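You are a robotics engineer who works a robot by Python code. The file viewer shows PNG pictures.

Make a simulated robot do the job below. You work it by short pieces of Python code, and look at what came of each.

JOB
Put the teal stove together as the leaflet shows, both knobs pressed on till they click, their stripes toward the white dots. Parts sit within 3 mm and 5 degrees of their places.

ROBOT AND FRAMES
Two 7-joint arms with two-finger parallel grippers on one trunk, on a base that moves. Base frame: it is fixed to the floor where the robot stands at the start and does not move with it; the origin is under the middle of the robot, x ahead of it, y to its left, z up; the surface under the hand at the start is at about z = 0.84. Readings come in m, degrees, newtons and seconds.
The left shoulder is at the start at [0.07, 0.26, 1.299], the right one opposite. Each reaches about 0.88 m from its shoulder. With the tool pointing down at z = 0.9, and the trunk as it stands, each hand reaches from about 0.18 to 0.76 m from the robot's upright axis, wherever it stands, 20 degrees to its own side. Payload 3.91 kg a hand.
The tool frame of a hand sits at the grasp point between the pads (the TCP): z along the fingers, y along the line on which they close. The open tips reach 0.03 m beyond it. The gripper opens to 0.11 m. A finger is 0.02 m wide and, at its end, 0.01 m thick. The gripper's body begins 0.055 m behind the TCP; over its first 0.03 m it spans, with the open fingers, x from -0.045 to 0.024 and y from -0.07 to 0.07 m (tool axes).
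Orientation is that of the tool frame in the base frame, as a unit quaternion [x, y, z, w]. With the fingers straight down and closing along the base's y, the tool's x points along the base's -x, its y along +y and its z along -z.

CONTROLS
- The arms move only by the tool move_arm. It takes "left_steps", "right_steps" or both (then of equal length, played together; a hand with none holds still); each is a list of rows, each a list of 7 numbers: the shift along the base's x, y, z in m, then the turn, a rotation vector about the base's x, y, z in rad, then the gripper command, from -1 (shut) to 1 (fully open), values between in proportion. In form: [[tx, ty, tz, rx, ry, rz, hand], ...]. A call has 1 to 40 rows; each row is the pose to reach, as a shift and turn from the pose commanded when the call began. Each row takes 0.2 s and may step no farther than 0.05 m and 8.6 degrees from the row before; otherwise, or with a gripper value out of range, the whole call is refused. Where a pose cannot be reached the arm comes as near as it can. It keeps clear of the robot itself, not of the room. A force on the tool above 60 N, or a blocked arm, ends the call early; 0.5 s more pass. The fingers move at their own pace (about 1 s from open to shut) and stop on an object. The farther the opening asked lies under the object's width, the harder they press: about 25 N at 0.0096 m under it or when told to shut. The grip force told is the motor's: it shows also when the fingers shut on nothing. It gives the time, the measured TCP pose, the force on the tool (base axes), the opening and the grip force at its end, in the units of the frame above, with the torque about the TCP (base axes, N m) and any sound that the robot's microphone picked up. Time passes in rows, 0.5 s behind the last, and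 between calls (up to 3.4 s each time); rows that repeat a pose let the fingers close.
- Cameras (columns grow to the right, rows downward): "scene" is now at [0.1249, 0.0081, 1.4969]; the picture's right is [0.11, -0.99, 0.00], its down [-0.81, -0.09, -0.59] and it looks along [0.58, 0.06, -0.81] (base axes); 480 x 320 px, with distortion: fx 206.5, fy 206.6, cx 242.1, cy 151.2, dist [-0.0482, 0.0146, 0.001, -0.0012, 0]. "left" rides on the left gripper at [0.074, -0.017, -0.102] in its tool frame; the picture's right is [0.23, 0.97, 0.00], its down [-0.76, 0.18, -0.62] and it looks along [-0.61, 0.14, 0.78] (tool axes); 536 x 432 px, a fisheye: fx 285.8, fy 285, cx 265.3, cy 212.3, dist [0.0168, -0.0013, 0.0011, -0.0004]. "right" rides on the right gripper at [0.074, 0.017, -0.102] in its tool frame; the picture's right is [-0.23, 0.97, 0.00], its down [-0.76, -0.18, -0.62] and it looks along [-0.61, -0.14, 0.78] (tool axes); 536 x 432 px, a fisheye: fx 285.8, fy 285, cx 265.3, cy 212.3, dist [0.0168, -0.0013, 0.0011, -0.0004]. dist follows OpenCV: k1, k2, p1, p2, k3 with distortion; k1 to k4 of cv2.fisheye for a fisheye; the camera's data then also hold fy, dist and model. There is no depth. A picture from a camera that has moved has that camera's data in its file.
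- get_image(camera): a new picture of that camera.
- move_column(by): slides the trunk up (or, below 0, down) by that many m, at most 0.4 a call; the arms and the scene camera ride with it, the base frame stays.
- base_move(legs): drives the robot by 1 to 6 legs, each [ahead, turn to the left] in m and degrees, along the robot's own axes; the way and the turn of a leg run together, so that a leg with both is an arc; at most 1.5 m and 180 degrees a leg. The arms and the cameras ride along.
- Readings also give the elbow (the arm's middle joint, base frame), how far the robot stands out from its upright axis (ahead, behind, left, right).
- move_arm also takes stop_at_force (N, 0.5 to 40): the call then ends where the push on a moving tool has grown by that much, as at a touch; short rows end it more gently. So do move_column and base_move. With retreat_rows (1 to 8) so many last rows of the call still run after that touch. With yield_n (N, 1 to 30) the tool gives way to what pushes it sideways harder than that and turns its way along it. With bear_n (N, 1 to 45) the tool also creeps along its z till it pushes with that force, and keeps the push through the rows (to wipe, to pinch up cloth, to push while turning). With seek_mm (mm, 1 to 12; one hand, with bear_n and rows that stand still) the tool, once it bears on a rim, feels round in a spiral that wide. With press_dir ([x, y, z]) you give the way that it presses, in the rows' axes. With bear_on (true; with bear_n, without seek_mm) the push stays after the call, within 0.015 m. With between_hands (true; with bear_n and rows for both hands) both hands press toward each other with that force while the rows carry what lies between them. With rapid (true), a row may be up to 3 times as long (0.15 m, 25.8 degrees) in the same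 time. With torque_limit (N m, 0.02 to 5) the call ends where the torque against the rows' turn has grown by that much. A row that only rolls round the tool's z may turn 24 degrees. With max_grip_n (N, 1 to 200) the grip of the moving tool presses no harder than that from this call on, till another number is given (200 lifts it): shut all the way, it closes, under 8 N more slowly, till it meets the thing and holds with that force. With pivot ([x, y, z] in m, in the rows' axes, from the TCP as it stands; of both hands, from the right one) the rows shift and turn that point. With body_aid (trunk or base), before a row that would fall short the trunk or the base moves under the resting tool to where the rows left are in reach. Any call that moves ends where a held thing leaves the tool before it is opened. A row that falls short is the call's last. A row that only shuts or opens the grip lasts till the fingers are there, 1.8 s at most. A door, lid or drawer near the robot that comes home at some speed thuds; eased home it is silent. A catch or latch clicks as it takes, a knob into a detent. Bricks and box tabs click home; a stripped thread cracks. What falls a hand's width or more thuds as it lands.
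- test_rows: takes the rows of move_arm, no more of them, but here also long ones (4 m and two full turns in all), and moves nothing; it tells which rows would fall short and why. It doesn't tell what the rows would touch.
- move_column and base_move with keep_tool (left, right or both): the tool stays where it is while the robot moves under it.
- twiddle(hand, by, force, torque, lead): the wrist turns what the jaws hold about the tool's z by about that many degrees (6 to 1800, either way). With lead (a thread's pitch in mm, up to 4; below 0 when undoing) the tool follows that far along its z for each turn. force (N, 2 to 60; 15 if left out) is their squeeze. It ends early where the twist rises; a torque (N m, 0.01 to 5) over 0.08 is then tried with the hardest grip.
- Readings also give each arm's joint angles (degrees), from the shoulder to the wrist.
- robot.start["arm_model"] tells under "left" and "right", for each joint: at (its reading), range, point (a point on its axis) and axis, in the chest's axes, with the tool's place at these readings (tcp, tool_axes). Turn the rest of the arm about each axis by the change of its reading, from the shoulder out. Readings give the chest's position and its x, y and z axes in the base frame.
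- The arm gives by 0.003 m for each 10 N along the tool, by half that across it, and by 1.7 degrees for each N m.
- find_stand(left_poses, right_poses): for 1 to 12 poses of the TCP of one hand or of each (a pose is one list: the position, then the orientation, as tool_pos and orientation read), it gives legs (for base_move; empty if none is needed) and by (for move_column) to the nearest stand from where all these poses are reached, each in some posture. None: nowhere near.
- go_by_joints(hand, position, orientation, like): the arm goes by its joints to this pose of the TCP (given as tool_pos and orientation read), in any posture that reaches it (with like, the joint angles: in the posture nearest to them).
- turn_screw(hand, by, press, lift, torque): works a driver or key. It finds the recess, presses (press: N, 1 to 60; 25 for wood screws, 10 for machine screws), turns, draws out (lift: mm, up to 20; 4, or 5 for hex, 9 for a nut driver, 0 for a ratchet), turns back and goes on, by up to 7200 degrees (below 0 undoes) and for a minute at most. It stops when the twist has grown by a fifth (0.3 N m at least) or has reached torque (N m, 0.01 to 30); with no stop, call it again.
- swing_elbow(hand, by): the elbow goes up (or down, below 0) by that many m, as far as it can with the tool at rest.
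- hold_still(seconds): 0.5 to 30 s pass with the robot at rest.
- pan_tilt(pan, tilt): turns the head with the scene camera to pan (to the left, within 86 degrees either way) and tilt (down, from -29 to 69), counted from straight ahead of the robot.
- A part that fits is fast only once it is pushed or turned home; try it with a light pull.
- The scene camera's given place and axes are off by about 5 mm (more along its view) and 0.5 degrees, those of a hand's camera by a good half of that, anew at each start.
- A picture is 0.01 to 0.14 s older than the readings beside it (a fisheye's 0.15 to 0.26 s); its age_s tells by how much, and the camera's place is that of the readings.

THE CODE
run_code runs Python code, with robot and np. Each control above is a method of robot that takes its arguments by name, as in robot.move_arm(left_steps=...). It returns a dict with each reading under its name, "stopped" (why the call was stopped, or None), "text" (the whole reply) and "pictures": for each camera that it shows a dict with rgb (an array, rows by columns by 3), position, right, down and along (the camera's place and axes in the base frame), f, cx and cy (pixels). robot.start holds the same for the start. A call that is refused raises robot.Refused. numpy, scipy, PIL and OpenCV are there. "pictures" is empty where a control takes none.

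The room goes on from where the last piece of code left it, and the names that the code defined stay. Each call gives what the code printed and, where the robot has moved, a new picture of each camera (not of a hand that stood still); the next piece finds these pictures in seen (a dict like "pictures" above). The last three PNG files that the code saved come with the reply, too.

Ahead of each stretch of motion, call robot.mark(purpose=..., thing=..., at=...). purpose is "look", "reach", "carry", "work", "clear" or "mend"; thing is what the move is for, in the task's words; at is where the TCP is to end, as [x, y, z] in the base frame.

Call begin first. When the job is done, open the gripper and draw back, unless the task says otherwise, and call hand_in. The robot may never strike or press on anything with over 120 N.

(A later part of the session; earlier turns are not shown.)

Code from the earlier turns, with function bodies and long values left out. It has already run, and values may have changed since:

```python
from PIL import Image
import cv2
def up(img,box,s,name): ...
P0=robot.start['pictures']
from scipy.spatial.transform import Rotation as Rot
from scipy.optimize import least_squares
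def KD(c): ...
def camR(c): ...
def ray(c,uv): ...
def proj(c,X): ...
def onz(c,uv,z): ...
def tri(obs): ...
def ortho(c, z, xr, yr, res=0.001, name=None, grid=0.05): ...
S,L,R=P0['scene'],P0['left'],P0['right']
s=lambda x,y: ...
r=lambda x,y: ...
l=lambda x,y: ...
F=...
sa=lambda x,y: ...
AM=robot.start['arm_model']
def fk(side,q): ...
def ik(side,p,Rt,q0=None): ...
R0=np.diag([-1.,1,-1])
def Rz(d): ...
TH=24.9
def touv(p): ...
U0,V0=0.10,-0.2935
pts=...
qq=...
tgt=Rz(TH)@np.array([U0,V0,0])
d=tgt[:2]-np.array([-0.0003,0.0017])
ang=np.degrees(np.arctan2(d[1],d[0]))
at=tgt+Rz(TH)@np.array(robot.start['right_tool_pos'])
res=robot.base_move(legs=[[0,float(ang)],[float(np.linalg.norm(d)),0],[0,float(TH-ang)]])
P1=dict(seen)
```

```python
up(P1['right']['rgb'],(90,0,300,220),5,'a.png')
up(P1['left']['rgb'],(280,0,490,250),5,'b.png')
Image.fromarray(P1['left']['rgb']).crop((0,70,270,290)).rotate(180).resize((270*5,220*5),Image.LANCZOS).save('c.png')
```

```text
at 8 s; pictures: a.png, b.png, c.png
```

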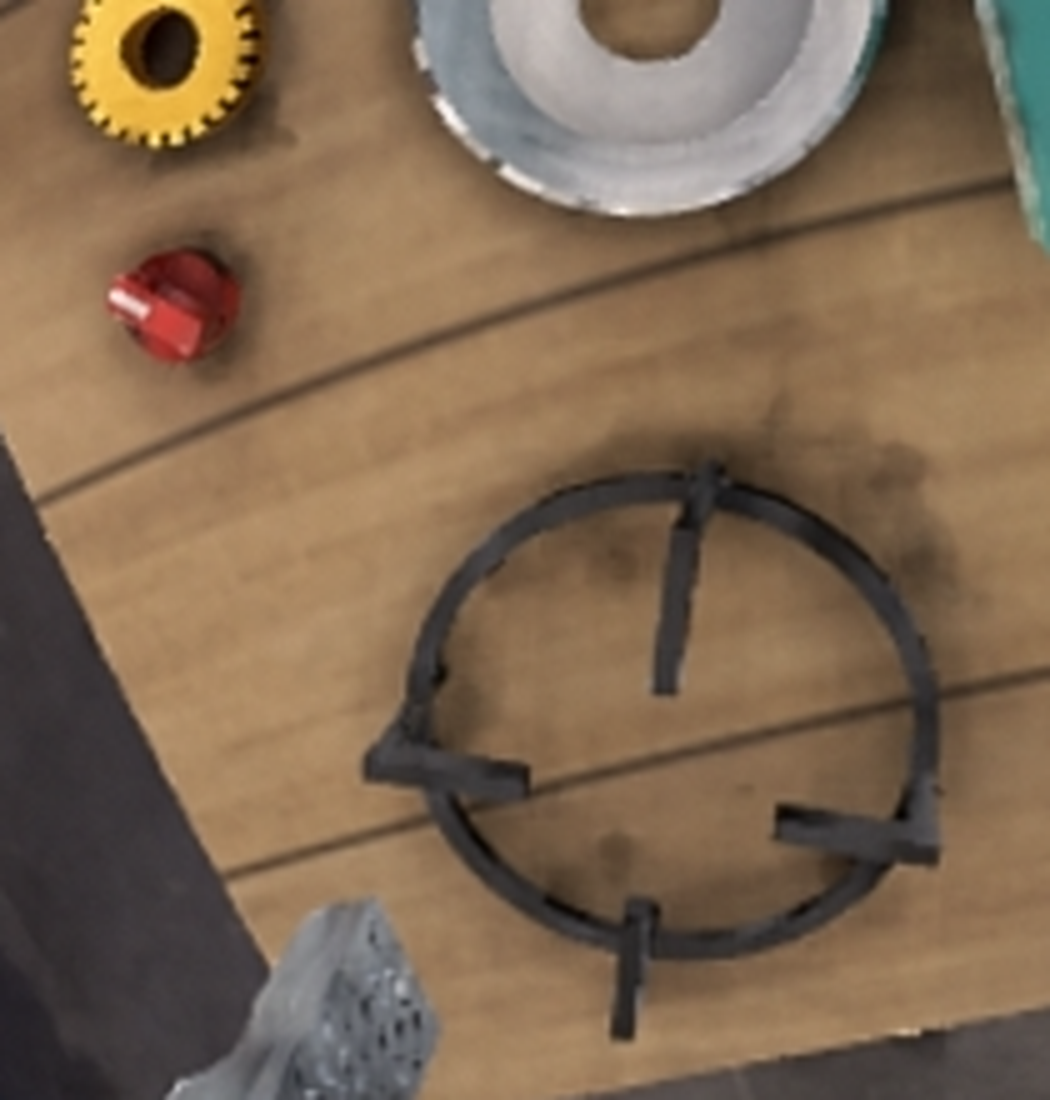

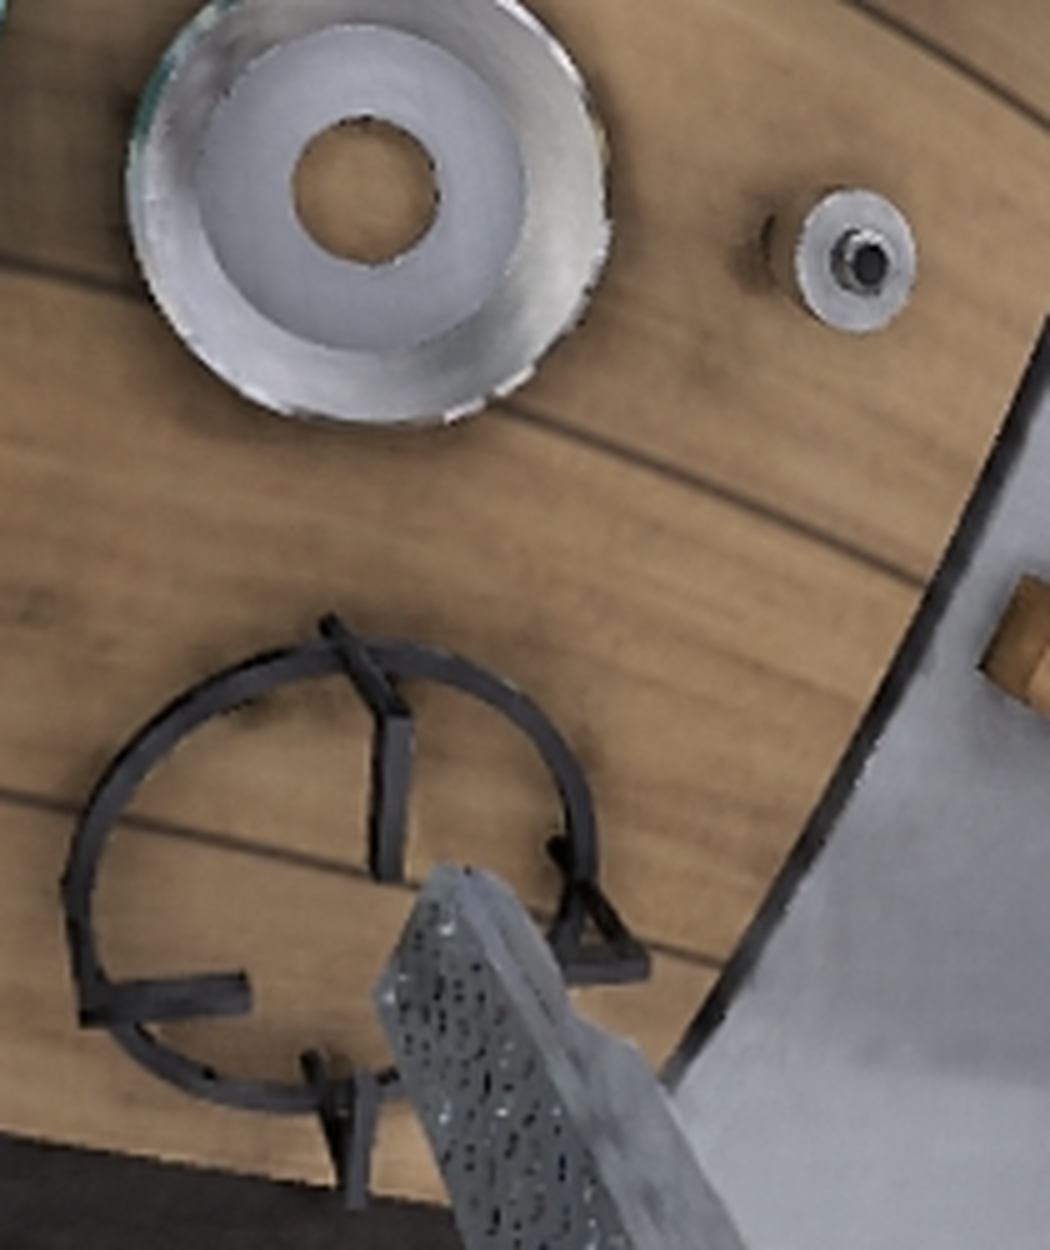

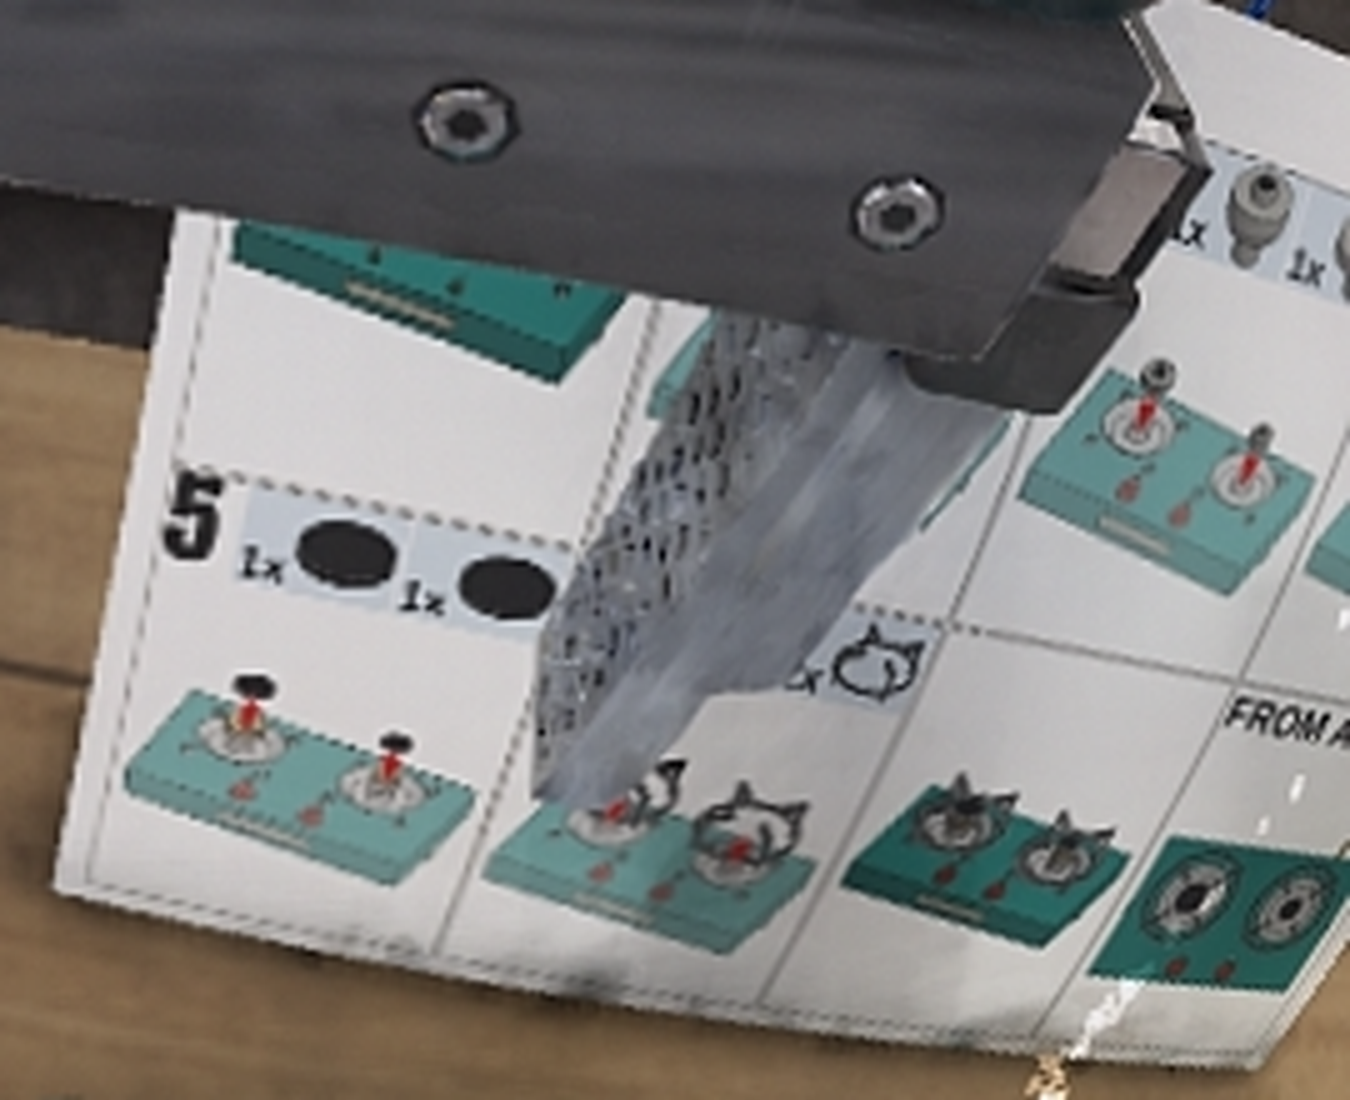

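```python
from scipy.ndimage import map_coordinates, gaussian_filter
A=Rz(-TH)  # base -> table frame
def totab(c,name):
    d=dict(c); d['name']=name
    for k in ('position','right','down','along'): d[k]=A@np.array(c[k],float)
    return d
CAL={k:np.zeros(6) for k in ('scene','left','right')}
def cor(c,cal=None,own=None):
    x=(cal or CAL)[c['name']]+(c.get('own',np.zeros(6)) if own is None else own)
    M=camR(c); d=dict(c); d['position']=c['position']+M@x[:3]
    M=M@Rot.from_rotvec(x[3:]).as_matrix(); d['right'],d['down'],d['along']=M.T
    return d
SH={}
for i,P in enumerate((P0,P1)):
    for k in P: SH[k[0].upper()+str(i)]=totab(P[k],k)
C=lambda n:cor(SH[n])
def sample(c,X,ch=None):
    uv=proj(c,X.reshape(-1,3)); im=c['rgb'].astype(float)
    return np.stack([map_coordinates(im[...,k],[uv[:,1],uv[:,0]],order=1,mode='nearest') for k in range(3)],-1).reshape(*X.shape[:-1],3)
def patch(c,p,half=0.02,n=240,circles=(),lab=None):
    res=2*half/n
    im=ortho(c,p[2],(p[0]-half+res/2,p[0]+half),(p[1]-half+res/2,p[1]+half),res,grid=None)[:n,:n].copy()
    ov=im.copy()
    for rr in circles: cv2.circle(ov,(n//2*16,n//2*16),int(rr/res*16),(255,0,255),1,cv2.LINE_AA,4)
    cv2.drawMarker(ov,(n//2,n//2),(255,0,255),cv2.MARKER_CROSS,9,1)
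    im=cv2.addWeighted(im,0.4,ov,0.6,0)
    if lab: cv2.putText(im,lab,(2,12),0,0.42,(255,255,0),1)
    return im
def sheet(ims,name,cols=6):
    h=max(i.shape[0] for i in ims); w=max(i.shape[1] for i in ims); rows=-(-len(ims)//cols)
    o=np.zeros((rows*h,min(cols,len(ims))*w,3),np.uint8)
    for k,i in enumerate(ims): o[k//cols*h:k//cols*h+i.shape[0],k%cols*w:k%cols*w+i.shape[1]]=i
    Image.fromarray(o).save(name)
OBS={}
for k,o in F.items():
    if k in('capR','crownS','crownL'): continue
    for c,uv in o: OBS[(k,{id(S):'S0',id(L):'L0',id(R):'R0'}[id(c)])]=np.array(uv)
s1=lambda x,y:np.array((70+(x+.5)/4-.5,85+(y+.5)/4-.5))
for k,xy in dict(bossL=(596,319),bossR=(876,341),sockL_fl=(513,384),sockL_fr=(661,398),sockL_bl=(542,263),sockL_br=(677,273),sockR_fl=(798,409),sockR_fr=(953,422),sockR_bl=(802,284),sockR_br=(941,295),dotL=(652,456),dotR=(799,468),cornerBR=(997,267),cornerBL=(495,230),bowlLhole=(381,317),bowlRhole=(1085,409),tablecorner=(1482,715)).items(): OBS[(k,'S1')]=s1(*xy)
OBS[('sockR_br','R1')]=np.array((338,14.));OBS[('sockR_bl','R1')]=np.array((425.5,7.5));OBS[('sockL_br','R1')]=np.array((489,10.))
OBS[('sockL_bl','L1')]=np.array((221.5,25.));OBS[('sockL_br','L1')]=np.array((120,16.));OBS[('sockR_bl','L1')]=np.array((47,19.))
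l1=lambda x,y:np.array((280+(x+.5)/5-.5,(y+.5)/5-.5))
OBS[('bowlLhole','L1')]=l1(366,191);OBS[('baseS top','L1')]=l1(869,263)
PT={}
def BA(verbose=True):
    names=sorted({k for k,_ in OBS if sum(1 for a,b in OBS if a==k)>1}); shots=sorted({s_ for k,s_ in OBS if k in names})
    for n in names:
        if n not in PT: PT[n]=tri([(C(s_),uv) for (k,s_),uv in OBS.items() if k==n])[0]
    cams=['scene','left','right']
    x0=np.r_[np.concatenate([CAL[k] for k in cams]),np.concatenate([SH[s_].get('own',np.zeros(6)) for s_ in shots]),np.concatenate([PT[n] for n in names])]
    per={s_:([names.index(k) for (k,t) in OBS if t==s_ and k in names],np.array([uv for (k,t),uv in OBS.items() if t==s_ and k in names])) for s_ in shots}
    ns=len(shots)
    def f(x,raw=False):
        cal={k:x[6*i:6*i+6] for i,k in enumerate(cams)}; own=x[18:18+6*ns].reshape(-1,6); X=x[18+6*ns:].reshape(-1,3)
        out=[(proj(cor(SH[s_],cal,own[i]),X[per[s_][0]])-per[s_][1]).ravel() for i,s_ in enumerate(shots)]
        if raw: return out
        out=[o/0.35 for o in out]
        out=[np.sign(o)*np.sqrt(2*2.25*(np.sqrt(1+o**2/2.25)-1)) for o in out]
        out+= [cal['scene']/np.r_[.004,.004,.008,[.008]*3],cal['left']/np.r_[.0025,.0025,.004,[.005]*3],cal['right']/np.r_[.0025,.0025,.004,[.005]*3],(own/np.r_[[.0004]*3,[.001]*3]).ravel()]
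        return np.concatenate(out)
    o=least_squares(f,x0,x_scale=0.001,max_nfev=20); x=o.x
    for i,k in enumerate(cams): CAL[k]=x[6*i:6*i+6]
    for i,s_ in enumerate(shots): SH[s_]['own']=x[18+6*i:24+6*i]
    sd=np.sqrt(np.diag(np.linalg.inv(o.jac.T@o.jac)))
    for i,n in enumerate(names):
        PT[n]=x[18+6*ns+3*i:21+6*ns+3*i]
        if verbose: print(n,PT[n],np.round(sd[18+6*ns+3*i:21+6*ns+3*i]*1000,1))
    for i,k in enumerate(cams): print(k,np.round(CAL[k][:3]*1000,1),np.round(np.degrees(CAL[k][3:]),2),np.round(sd[6*i:6*i+3]*1000,1))
    print({s_:round(float(np.sqrt((e**2).mean())),2) for s_,e in zip(shots,f(x,True))})
BA()
ortho(C('S1'),0.85,(0.34,0.95),(-0.87,0.29),0.0008,'a.png')
r1=lambda x,y:np.array((90+(x+.5)/5-.5,(y+.5)/5-.5))
print('stripe1',tri([(C('R1'),r1(130,302)),(C('R0'),r(361,706)),(C('S1'),s1(1287,381))]))
print('stripe2',tri([(C('R0'),r(146,548)),(C('S0'),s(1156,340)),(C('S1'),s1(1377,587))]))
```

```text
baseS top [0.5732 0.1625 0.8844] [1.5 1.8 3.8]
bossL [ 0.5712 -0.1825  0.9292] [1.4 1.5 2.9]
bossR [ 0.5711 -0.4079  0.9292] [1.7 2.1 2.9]
bowlLhole [0.6088 0.0367 0.8395] [1.4 1.3 3.9]
bowlRhole [ 0.5753 -0.61    0.8368] [3.3 3.8 6. ]
cornerBL [ 0.6725 -0.0702  0.9035] [1.6 1.3 3.8]
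cornerBR [ 0.6724 -0.5201  0.9052] [2.  2.6 3.2]
cornerFR [ 0.4107 -0.5209  0.9026] [2.2 2.7 3.9]
dotL [ 0.4683 -0.2402  0.9075] [1.6 1.7 2.8]
dotR [ 0.4681 -0.3508  0.9076] [1.8 2.  2.9]
sockL_bl [ 0.6303 -0.1246  0.9153] [1.3 1.3 3.2]
sockL_br [ 0.6298 -0.2415  0.9156] [1.4 1.6 2.9]
sockL_fl [ 0.5128 -0.1245  0.9145] [1.5 1.4 3.1]
sockL_fr [ 0.5126 -0.2418  0.9157] [1.6 1.6 2.8]
sockR_bl [ 0.6299 -0.3489  0.9153] [1.6 1.9 2.9]
sockR_br [ 0.6301 -0.4678  0.915 ] [1.8 2.3 2.9]
sockR_fl [ 0.5125 -0.3491  0.9148] [1.7 1.9 2.9]
sockR_fr [ 0.5121 -0.4679  0.9142] [2.1 2.4 3.7]
tablecorner [ 0.3531 -0.8678  0.8285] [3.1 6.3 6.1]
scene [ 2.5 -1.3  1.6] [-0.26  0.16  0.11] [2.4 2.5 3.1]
left [1.1 0.3 0.6] [-0.03 -0.02  0.04] [1.4 1.8 2.3]
right [-0.3 -0.4 -0.2] [-0.18 -0.01 -0.05] [2.2 1.9 2.4]
{'L0': 0.16, 'L1': 0.19, 'R0': 0.18, 'R1': 0.22, 'S0': 0.2, 'S1': 0.21}
stripe1 (array([ 0.6059, -0.7815,  0.8646]), [array([-0.1,  0.1]), array([-0.9, -0.8]), array([-0.2, -0.7])])
stripe2 (array([ 0.4333, -0.8025,  0.856 ]), [array([ 0.6, -0.4]), array([0.5, 0.2]), array([-0. , -0.5])])
at 8 s; pictures: a.png
```

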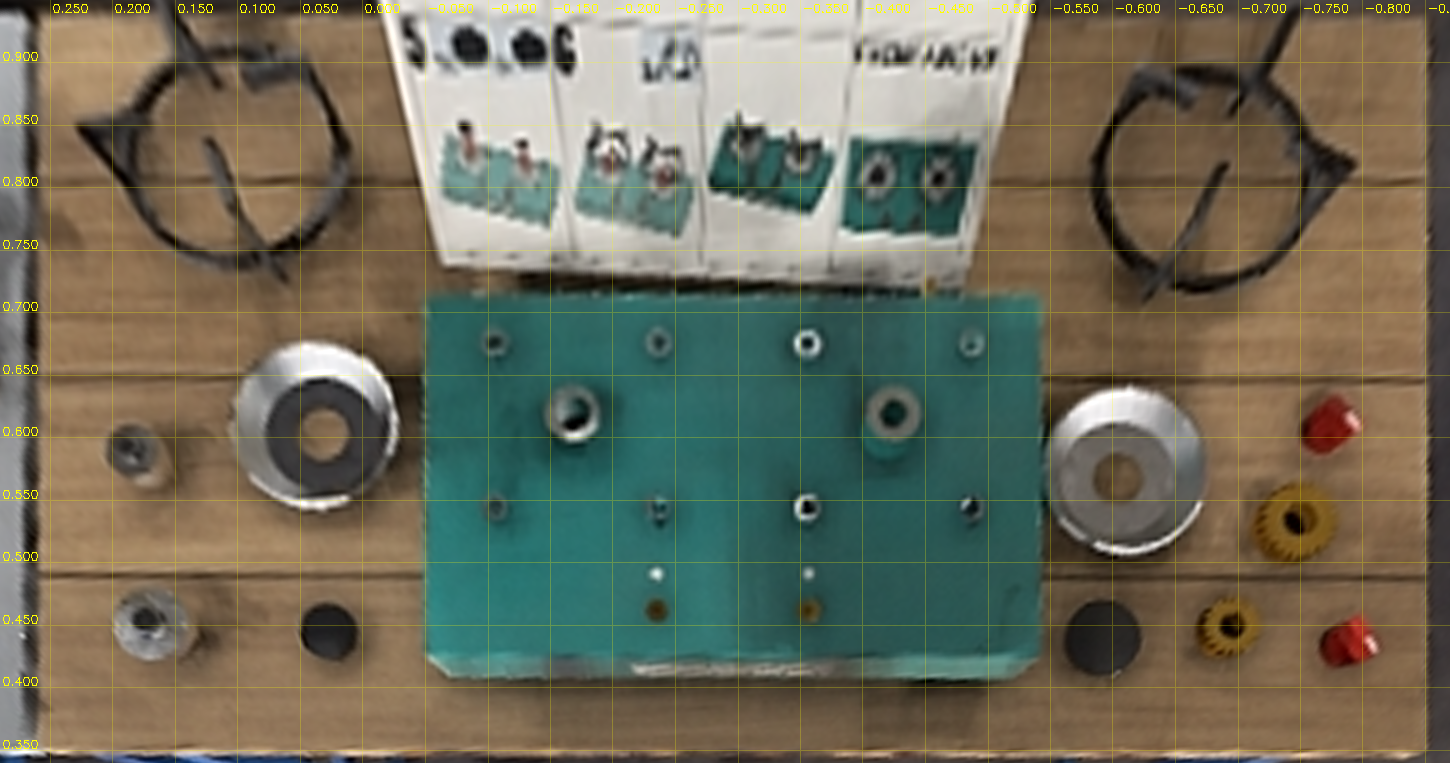

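```python
ims=[patch(C(n),(0.61,-0.773,0.865),0.035,360,lab='k1 '+n) for n in ('R0','R1','S1')]+[patch(C(n),(0.436,-0.79,0.865),0.035,360,lab='k2 '+n) for n in ('R0','S0','S1')]
ims+=[patch(C(n),(0.441,-0.3505,0.909),0.035,360,lab='sp '+n) for n in ('R0','L0','S0')]
sheet(ims,'a.png',3)
def fitcircle(shots,p0,r0,fixz=False,fixr=False,band=0.003,sign=0,n=72,it=4,angs=None,w=None,show=False):
    # fits a level circle to the strongest edges near it, in several pictures
    p=np.array(p0,float); rr=r0; cs=[C(s_) if isinstance(s_,str) else s_ for s_ in shots]
    for k in range(it):
        E=[]
        for j,c in enumerate(cs):
            an=np.linspace(0,2*np.pi,n,endpoint=False) if angs is None or angs[j] is None else np.radians(np.concatenate([np.arange(a,b,360/n) for a,b in np.reshape(angs[j],(-1,2))]))
            bd=band*(1 if k<2 else 0.6)
            t=np.linspace(-bd,bd,41); dirs=np.c_[np.cos(an),np.sin(an),0*an]
            X=p+dirs[:,None,:]*(rr+t)[None,:,None]
            I=sample(c,X); 
            if w is not None: I=I@np.array(w,float).reshape(3,1)
            g=np.gradient(gaussian_filter(I,(0.6,2.0,0),mode='nearest'),axis=1)
            m=np.linalg.norm(g,axis=2) if sign==0 else sign*g.sum(2)
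            i=m[:,2:-2].argmax(1)+2; Xe=X[np.arange(len(an)),i]; uv=proj(c,Xe)
            H_,W_=c['rgb'].shape[:2]; st=m[np.arange(len(an)),i]
            ok=(uv[:,0]>1)&(uv[:,1]>1)&(uv[:,0]<W_-2)&(uv[:,1]<H_-2)&(i>2)&(i<38)
            ok&=st>0.3*np.median(st[ok])
            E.append(ray(c,uv[ok]))
        def f(x):
            z=p0[2] if fixz else x[2]; r_=r0 if fixr else x[3]; o=[]
            for c,d in zip(cs,E):
                Q=c['position']+d*((z-c['position'][2])/d[:,2])[:,None]
                o.append((np.hypot(Q[:,0]-x[0],Q[:,1]-x[1])-r_)*c['f']/np.linalg.norm(p-c['position']))
            return np.r_[np.concatenate(o),(x[2]-p0[2])*1,(x[3]-r0)*1]
        o=least_squares(f,np.r_[p,rr],loss='cauchy',f_scale=0.4,x_scale=0.001)
        p=o.x[:3].copy(); rr=o.x[3]
        if fixz: p[2]=p0[2]
        if fixr: rr=r0
    return p,round(float(rr),5),round(float(np.median(np.abs(o.fun))),2)
for nm,sh,p in (('L',['L0','L1','S0','S1'],PT['bowlLhole']),('R',['R0','R1','S1'],PT['bowlRhole'])):
    print(nm,'hole',fitcircle(sh,p,0.021))
    print(nm,'floor',fitcircle(sh,p,0.046))
    print(nm,'rim',fitcircle(sh,p+[0,0,0.018],0.066,band=0.004))
```

```text
L hole (array([0.6089, 0.0368, 0.8402]), 0.02078, 0.2)
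L floor (array([0.6089, 0.0369, 0.8398]), 0.04608, 0.18)
L rim (array([0.6089, 0.037 , 0.852 ]), 0.0664, 0.21)
R hole (array([ 0.573 , -0.6088,  0.8415]), 0.0208, 0.16)
R floor (array([ 0.5729, -0.6087,  0.841 ]), 0.04641, 0.13)
R rim (array([ 0.5737, -0.6096,  0.8499]), 0.06599, 0.23)
at 8 s; pictures: a.png
```

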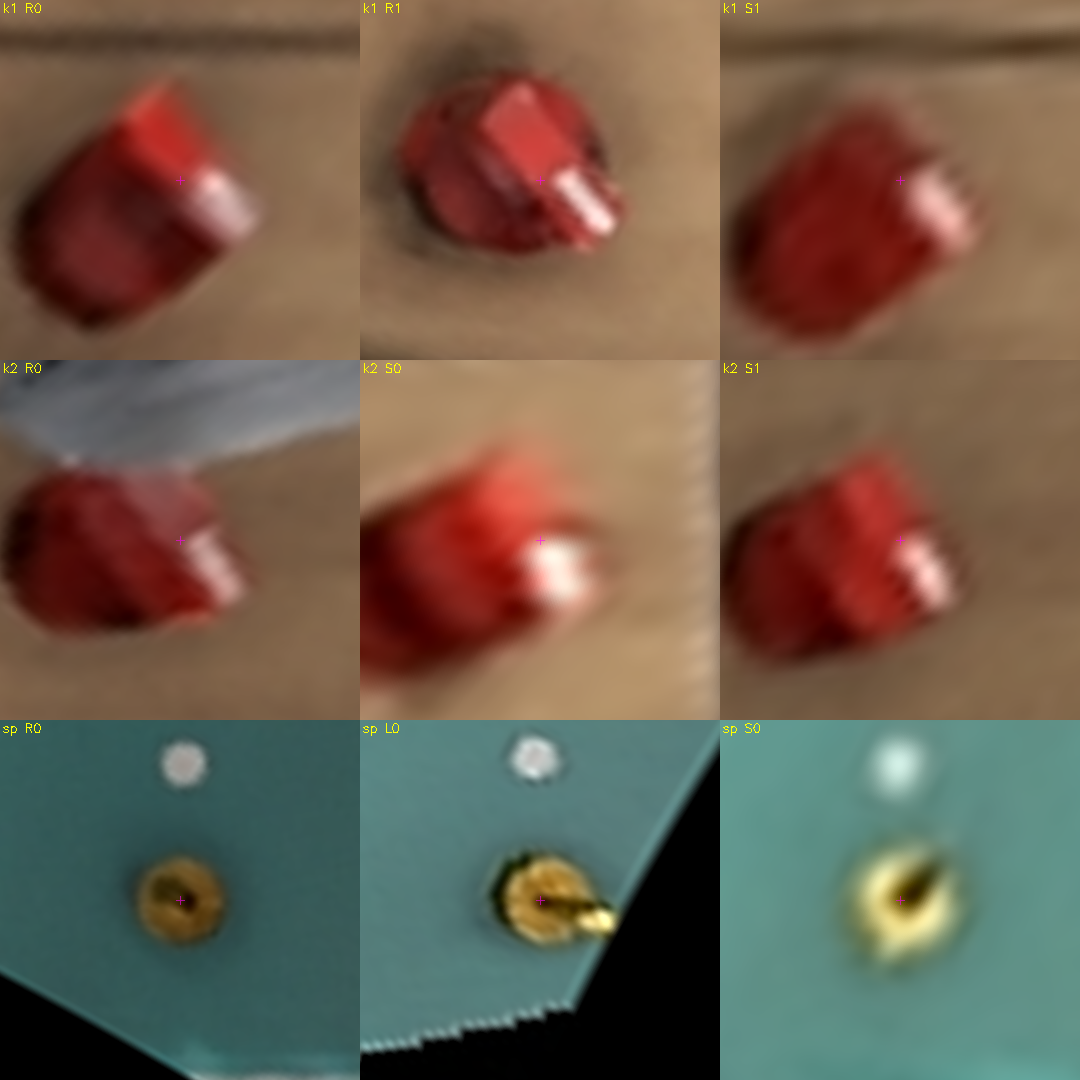

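```python
from scipy.spatial.transform import Slerp
MOUNT={'left':np.array([0.074,-0.017,-0.102]),'right':np.array([0.074,0.017,-0.102])}
def meas(res,side): return A@np.array(res[side+'_tool_pos']), A@Rot.from_quat(res[side+'_orientation']).as_matrix()
def fkw(res,side):
    Mc=np.array(res['chest axes']).T; p,Rm,_=fk(side,res[side+'_joint angles'])
    return A@(np.array(res['chest position'])+Mc@p)
def yawof(Rm): 
    x=(Rm@R0.T)[:,0]; return np.degrees(np.arctan2(x[1],x[0]))
def g_of(w): return float(np.clip(w/0.055-1,-1,1))
ST={}
for side in ('left','right'):
    p,Rm=meas(res,side); c=totab(P1[side],side)
    ST[side]=dict(p=(p+c['position']-Rm@MOUNT[side]+fkw(res,side))/3,yaw=24.33-TH,g=1.0)
    print(side,p,c['position']-Rm@MOUNT[side],fkw(res,side),yawof(Rm))
LAST=res; LOG=[]
def path(side,wps,v=0.04,w=8.0,blend=0.04,nmin=2,n=None):
    # wps: list of (pos,yaw); returns a smooth list of (pos,yaw)
    Q=np.array([np.r_[ST[side]['p'],ST[side]['yaw']]]+[np.r_[np.array(p,float),y] for p,y in wps])
    cost=lambda D:np.maximum(np.linalg.norm(D[:,:3],axis=1)/v,np.abs(D[:,3])/w)
    D=[Q[0]]
    for i in range(1,len(Q)-1):
        la=np.linalg.norm((Q[i]-Q[i-1])[:3])+1e-9; lb=np.linalg.norm((Q[i+1]-Q[i])[:3])+1e-9
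        bl=blend[i-1] if np.ndim(blend) else blend
        a=Q[i]+(Q[i-1]-Q[i])*min(0.5,bl/la); b=Q[i]+(Q[i+1]-Q[i])*min(0.5,bl/lb)
        for t in np.linspace(0,1,12): D.append((1-t)**2*a+2*t*(1-t)*Q[i]+t*t*b)
    D.append(Q[-1]); D=np.array(D); sc=np.r_[0,np.cumsum(cost(np.diff(D,axis=0))+1e-9)]
    N=n or max(nmin,int(np.ceil(sc[-1]+2)))
    wt=np.minimum(1,np.minimum(np.arange(1,N+1),np.arange(N,0,-1))/3); ss=np.cumsum(wt)/wt.sum()*sc[-1]
    return np.stack([np.interp(ss,sc,D[:,k]) for k in range(4)],1)
def rows(side,Q,g=None):
    Q=np.array(Q,float); g=ST[side]['g'] if g is None else g
    G=np.full(len(Q),g) if np.ndim(g)==0 else g
    out=[]
    for q,gg in zip(Q,G):
        dy=(q[3]-ST[side]['yaw']+180)%360-180
        out.append([float(x) for x in np.r_[A.T@(q[:3]-ST[side]['p']),0,0,np.radians(dy),gg]])
    return out
def run(Q,g={},quiet=False,**kw):
    global LAST
    n=len(next(iter(Q.values())))
    for i0 in range(0,n,40):
        a={s_+'_steps':rows(s_,q[i0:i0+40],(g[s_] if np.ndim(g.get(s_))==0 else g[s_][i0:i0+40]) if s_ in g else None) for s_,q in Q.items()}
        res=robot.move_arm(**a,**kw); LAST=res
        for s_,q in Q.items():
            q=np.array(q[i0:i0+40]); p,Rm=meas(res,s_); ST[s_]['g']=a[s_+'_steps'][-1][6]
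            if res['stopped'] or 'bear_n' in kw or 'yield_n' in kw:
                ST[s_]['p']=p; ST[s_]['yaw']=q[-1][3]+(yawof(Rm)-q[-1][3]+180)%360-180
            else: ST[s_]['p']=q[-1][:3].copy(); ST[s_]['yaw']=q[-1][3]
            LOG.append((s_,ST[s_]['p'].copy(),res))
        if res['stopped']: break
    if not quiet: report(res,list(Q))
    return res
def report(res,sides):
    print('t',res['t'],'stopped:',res['stopped'])
    known=('t:','left_','right_','trunk','robot x','stands','chest','head pan')
    for ln in res['text'].split('\n'):
        if not ln.startswith(known): print('  >>',ln)
    for s_ in sides:
        p,Rm=meas(res,s_)
        print(' ',s_,'cmd',ST[s_]['p'],'meas',p,'fk',fkw(res,s_),'yaw %.1f'%yawof(Rm),'zax',Rm[:2,2],'\n    F',np.round(A@np.array(res[s_+'_ft_force']),1),'T',np.round(A@np.array(res[s_+'_torque']),2),'w',res[s_+'_gripper_width'],'gf',res[s_+'_gripper_force'],'q',res[s_+'_joint angles'])
def mark(purpose,thing,p): robot.mark(purpose=purpose,thing=thing,at=[round(float(x),4) for x in A.T@np.array(p,float)])
NS=[2]
def snap(*cams):
    i=NS[0]; NS[0]+=1; out=[]
    for k in cams:
        c=totab(robot.get_image(camera=k)['pictures'][k],k)
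        if k!='scene':
            p,Rm=meas(LAST,k); p2=c['position']-Rm@MOUNT[k]
            c['position']=c['position']+(p-p2)/2; c['tcp']=(p+p2)/2; c['Rt']=Rm; c['cmd']=ST[k]['p'].copy(); c['w']=LAST[k+'_gripper_width']
            print('  shot',k[0].upper()+str(i),'tcp by cam',p2)
        SH[k[0].upper()+str(i)]=c; out.append(k[0].upper()+str(i))
    return out
k1=np.array([0.611,-0.769,0.872])
mark('reach','first knob',k1+[0,0,0.015])
Q=path('right',[((0.611,-0.769,1.03),36),((0.611,-0.769,0.955),36)],blend=0.08)
print(robot.test_rows(right_steps=rows('right',Q,g_of(0.04)))['text'])
run({'right':Q},{'right':g_of(0.04)})
print(snap('right','scene'))
```

```text
left [ 0.689  -0.0663  1.1345] [ 0.6888 -0.0666  1.1345] [ 0.6874 -0.0668  1.1353] -0.5504741354357933
right [ 0.6941 -0.5713  1.1785] [ 0.6939 -0.5716  1.1785] [ 0.6933 -0.5726  1.1787] -0.5504977348835288
every row is in reach
t 10.2 stopped: None
  >> right joints allow a turn about the tool's z of: [90.0, -260.0]
  right cmd [ 0.611 -0.769  0.955] meas [ 0.6118 -0.7693  0.9544] fk [ 0.6108 -0.7698  0.9548] yaw 35.9 zax [-0.0042  0.0016] 
    F [-0.2  0.8  0.5] T [ 0.01 -0.04  0.01] w 0.0393 gf 0.1 q [99.1, 52.6, -124.1, 87.6, -63.5, 6.9, 88.3]
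  shot R2 tcp by cam [ 0.611  -0.77    0.9555]
['R2', 'S2']
at 10 s; pictures: scene, right
```

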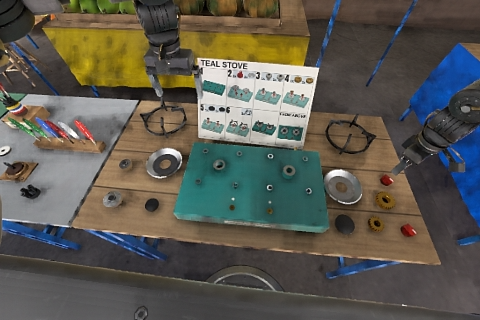

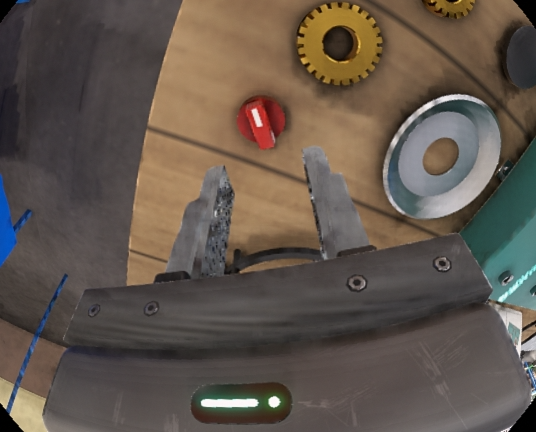

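```python
def zoom(c,box,sc,name=None,pts=(),lines=()):
    im=np.array(Image.fromarray(c['rgb']).crop(box).resize(((box[2]-box[0])*sc,(box[3]-box[1])*sc),Image.BICUBIC))
    tf=lambda X:((proj(c,X)-box[:2]+.5)*sc-.5)
    for X in pts:
        for q in tf(X): cv2.drawMarker(im,tuple(int(round(v)) for v in q),(255,0,255),cv2.MARKER_CROSS,9,1)
    for X in lines: cv2.polylines(im,[np.round(tf(X)*16).astype(np.int32)],False,(0,255,0),1,cv2.LINE_AA,4)
    if name: Image.fromarray(im).save(name)
    return im
def Z(box,sc): return lambda x,y:np.array((box[0]+(x+.5)/sc-.5,box[1]+(y+.5)/sc-.5))
def fingers(c,zt=0.03):
    out=[]
    for sg in(1,-1):
        y=sg*c['w']/2
        out.append(np.array([[.01,y,-.02],[.01,y,zt],[-.01,y,zt],[-.01,y,-.02]])@c['Rt'].T+c['tcp'])
        out.append(np.array([[.01,y,zt],[.01,y+sg*.01,zt]])@c['Rt'].T+c['tcp'])
    return out
def circ(p,r_): 
    a=np.linspace(0,2*np.pi,73); return np.array(p)+r_*np.c_[np.cos(a),np.sin(a),0*a]
c=C('R2')
zoom(c,(170,80,370,260),6,'a.png',lines=fingers(c))
zoom(c,(280,0,536,230),5,'b.png')
sheet([patch(C(n),(0.611,-0.769,0.872),0.03,480,lab='k1 '+n) for n in ('R2','R1','R0','S1')],'c.png',2)
p=np.array([0.573,-0.6088,0.841])
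sh=['R0','R1','S1','R2']
print('hole',fitcircle(sh,p,0.021)); print('floor',fitcircle(sh,p,0.046)); print('rim',fitcircle(sh,p+[0,0,0.011],0.066))
```

```text
hole (array([ 0.5727, -0.6077,  0.8443]), 0.02052, 0.28)
floor (array([ 0.5723, -0.6077,  0.8439]), 0.04615, 0.29)
rim (array([ 0.5732, -0.609 ,  0.8518]), 0.06613, 0.27)
at 10 s; pictures: a.png, b.png, c.png
```

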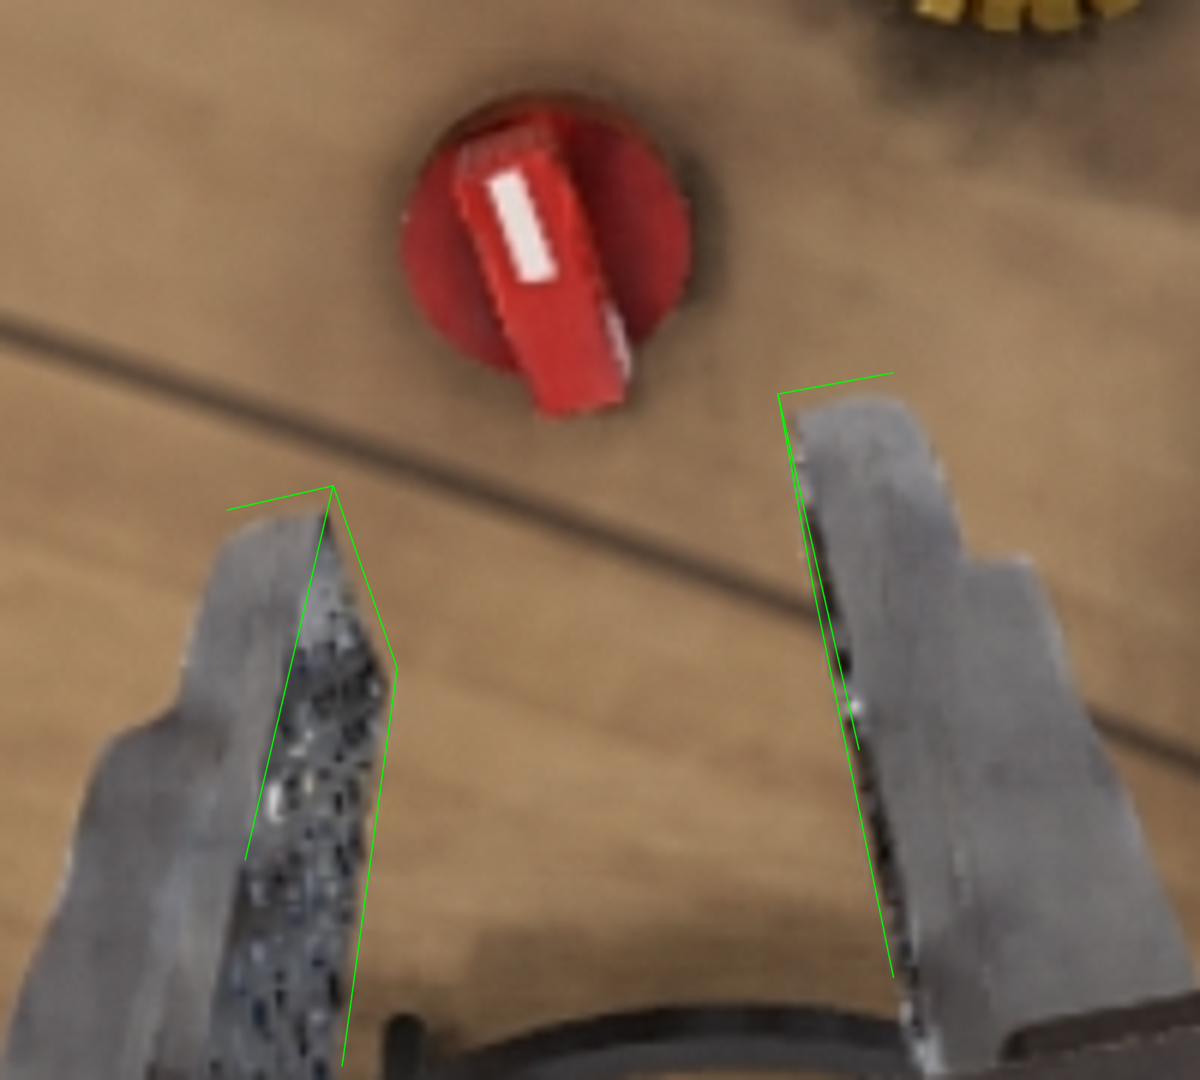

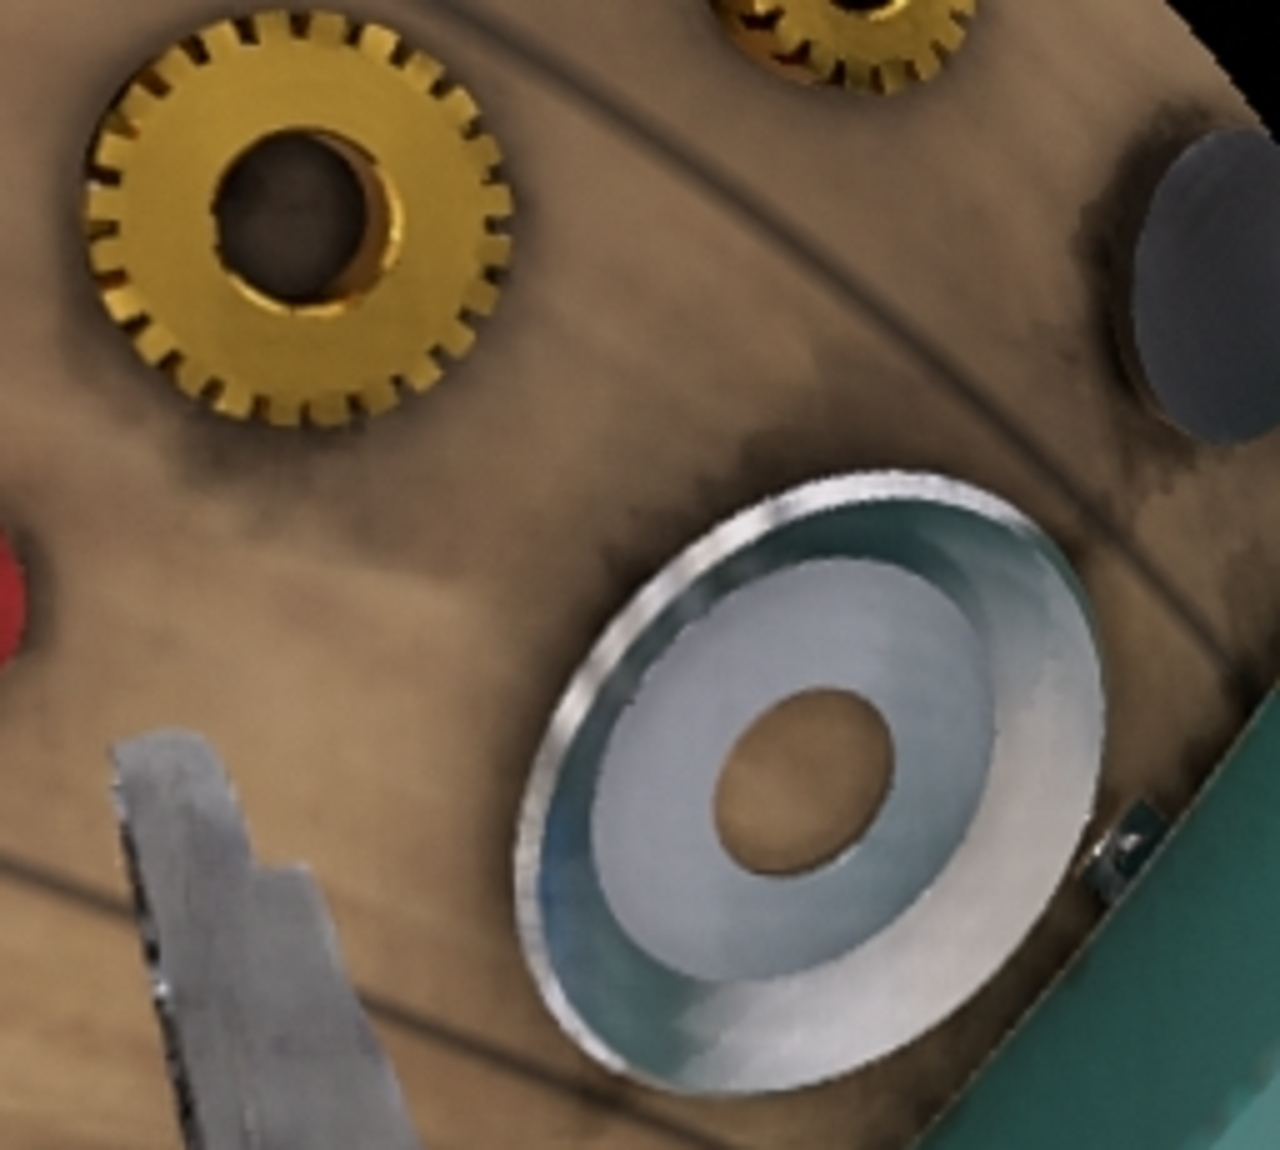

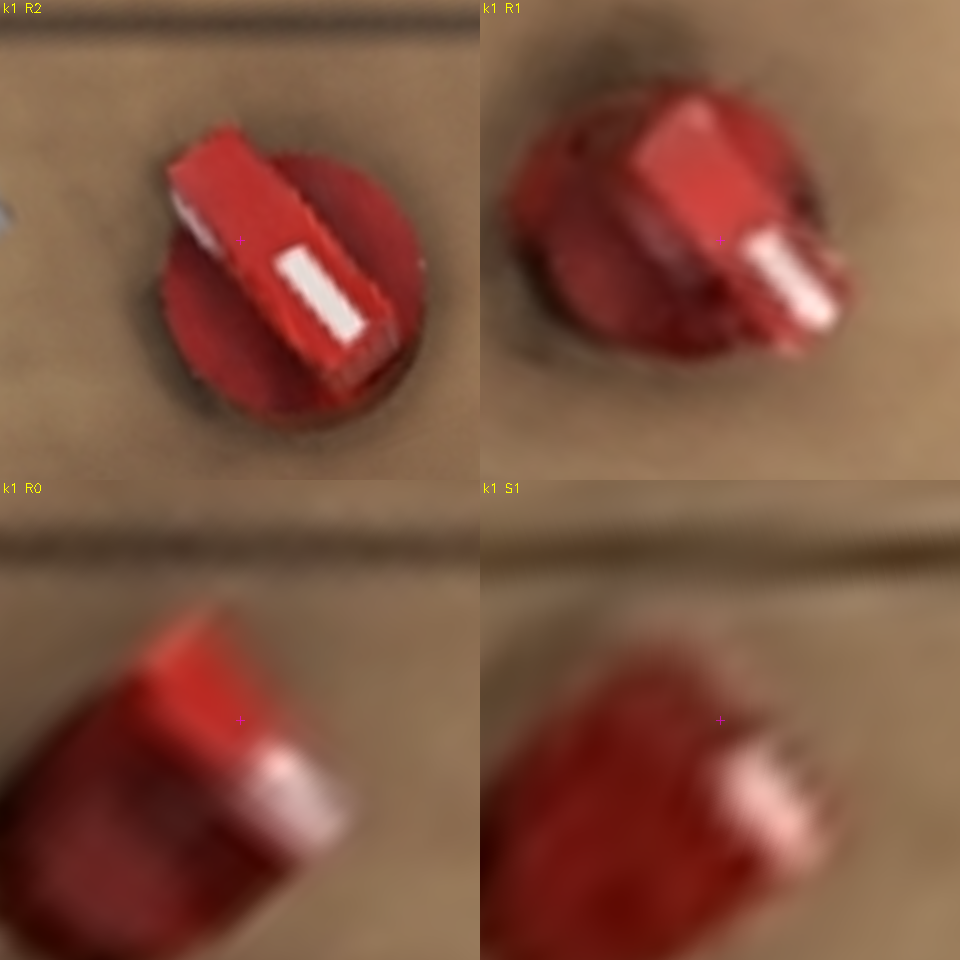

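```python
def blob(c,p,half=0.012,w=(0,0.5,0.5),n=80):
    t=np.linspace(-half,half,n); X=np.stack(np.broadcast_arrays(p[0]+t[:,None],p[1]+t[None,:],p[2]),-1)
    I=sample(c,X)@np.array(w,float); th=(I.max()+np.median(I))/2
    from scipy.ndimage import label
    lb,_=label(I>th); m=lb==lb[np.unravel_index(I.argmax(),I.shape)]
    Q=X[m]; ev,V=np.linalg.eigh(np.cov(Q[:,:2].T))
    return Q.mean(0),np.degrees(np.arctan2(V[1,1],V[0,1]))%180,np.sqrt(12*ev)
def addblob(name,shots,p,**kw):
    for s_ in shots:
        q,a,sz=blob(C(s_),np.array(p,float),**kw); OBS[(name,s_)]=proj(C(s_),q)[0]; print(name,s_,q,round(a,1),sz)
def addcirc(name,shots,p,r_,**kw):
    for s_ in shots:
        try:
            q,rr,e=fitcircle([s_],np.array(p,float),r_,fixz=True,**kw); OBS[(name,s_)]=proj(C(s_),q)[0]; print(name,s_,q,rr,e)
        except Exception as ex: print(name,s_,'fail',ex)
addblob('stripe1',['R2','R1','R0','S1'],(0.6045,-0.779,0.871),half=0.008,w=(-0.3,0,1))
addcirc('bowlRhole',['R0','R1','R2','S1','S0'],(0.573,-0.6088,0.841),0.0462)
addcirc('bowlLhole',['L0','L1','S1','S0'],(0.6089,0.0369,0.840),0.0462)
print(tri([(C('R2'),Z((280,0),5)(305,222)),(C('R1'),r1(160,49)),(C('R0'),r(319,600)),(C('S1'),s1(1263,458))]))
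OBS[('crownL','R2')]=Z((280,0),5)(307,222);OBS[('crownL','R1')]=r1(160,49);OBS[('crownL','R0')]=np.array(r(319,600));OBS[('crownL','S1')]=s1(1263,458)
BA()
c=C('R2'); z2=Z((170,80),6); zt=PT['stripe1'][2]
cr=onz(c,[z2(456,186),z2(556,148),z2(627,398),z2(540,418)],zt); print(cr,cr.mean(0))
for zz in (0.85,0.854,0.858,0.862):
    p0=onz(c,z2(547,243),zz); print(fitcircle(['R2'],p0,0.0175,fixz=True,band=0.002,w=(1,-1,0),sign=-1,angs=[(70,170,260,360)]))
sheet([patch(C(n),PT['stripe1'],0.03,400,lab='k1 '+n) for n in ('R2','R1','R0','S1')],'c.png',4)
```

```text
stripe1 R2 [ 0.6046 -0.779   0.871 ] 40.4 [0.0038 0.0132]
stripe1 R1 [ 0.6056 -0.7788  0.871 ] 40.3 [0.0032 0.0124]
stripe1 R0 [ 0.6022 -0.7771  0.871 ] 36.1 [0.0051 0.0103]
stripe1 S1 [ 0.6016 -0.7761  0.871 ] 37.2 [0.0045 0.0093]
bowlRhole R0 [ 0.5732 -0.6089  0.841 ] 0.0466 0.09
bowlRhole R1 [ 0.5734 -0.6091  0.841 ] 0.04592 0.06
bowlRhole R2 [ 0.5735 -0.6046  0.841 ] 0.04633 0.17
bowlRhole S1 [ 0.572  -0.6081  0.841 ] 0.04595 0.09
bowlRhole S0 [ 0.5709 -0.6091  0.841 ] 0.04459 0.2
bowlLhole L0 [0.6091 0.0371 0.84  ] 0.04615 0.12
bowlLhole L1 [0.6086 0.0364 0.84  ] 0.04612 0.12
bowlLhole S1 [0.6087 0.0375 0.84  ] 0.04598 0.11
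bowlLhole S0 [0.6089 0.0371 0.84  ] 0.04557 0.13
(array([ 0.5345, -0.7469,  0.8528]), [array([-1.1, -1.8]), array([ 0.7, -0.8]), array([0.4, 0.2]), array([ 0.1, -0.3])])
baseS top [0.5736 0.1624 0.8864] [1.4 1.7 3.2]
bossL [ 0.5709 -0.1817  0.9312] [1.1 1.  2.4]
bossR [ 0.5703 -0.4063  0.9311] [1.2 1.  2.4]
bowlLhole [0.6089 0.037  0.842 ] [1.3 1.3 3.2]
bowlRhole [ 0.5718 -0.6061  0.8434] [1.1 1.1 2.4]
cornerBL [ 0.6721 -0.0699  0.9056] [1.4 1.1 3.2]
cornerBR [ 0.671  -0.5181  0.9073] [1.4 1.2 2.6]
cornerFR [ 0.4103 -0.5183  0.9051] [1.3 1.4 3.5]
crownL [ 0.5333 -0.745   0.8533] [1.3 1.2 2.6]
dotL [ 0.4683 -0.2391  0.9095] [1.1 1.1 2.3]
dotR [ 0.4679 -0.3492  0.9097] [1.1 1.1 2.4]
sockL_bl [ 0.63   -0.1241  0.9172] [1.1 1.  2.7]
sockL_br [ 0.6292 -0.2405  0.9177] [1.  1.  2.4]
sockL_fl [ 0.5128 -0.1238  0.9163] [1.1 1.1 2.6]
sockL_fr [ 0.5123 -0.2407  0.9177] [1.1 1.  2.3]
sockR_bl [ 0.6291 -0.3476  0.9174] [1.  1.  2.3]
sockR_br [ 0.6289 -0.466   0.9171] [1.1 1.  2.4]
sockR_fl [ 0.5121 -0.3476  0.9168] [1.1 1.1 2.4]
sockR_fr [ 0.5113 -0.4658  0.9165] [1.6 1.2 3.3]
stripe1 [ 0.6038 -0.7782  0.8673] [1.3 1.2 2.7]
tablecorner [ 0.3524 -0.8623  0.8319] [1.8 4.2 5.2]
scene [ 1.5 -1.   2.2] [-0.17  0.16  0.18] [2.3 2.4 2.5]
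left [ 1.3  0.9 -0.3] [-0.03 -0.08  0.14] [1.4 1.7 2.1]
right [ 0.9 -1.7 -1.2] [-0.18 -0.02  0.11] [1.3 1.6 2.2]
{'L0': 0.16, 'L1': 0.21, 'R0': 0.18, 'R1': 0.2, 'R2': 0.06, 'S0': 0.17, 'S1': 0.2}
[[ 0.6019 -0.787   0.8673]
 [ 0.5934 -0.7782  0.8673]
 [ 0.6194 -0.7581  0.8673]
 [ 0.626  -0.7668  0.8673]] [ 0.6102 -0.7725  0.8673]
(array([ 0.6111, -0.7724,  0.85  ]), 0.01818, 0.09)
(array([ 0.6097, -0.7729,  0.854 ]), 0.01783, 0.09)
(array([ 0.6083, -0.7734,  0.858 ]), 0.01748, 0.09)
(array([ 0.6069, -0.7739,  0.862 ]), 0.01713, 0.08)
at 10 s; pictures: c.png
```

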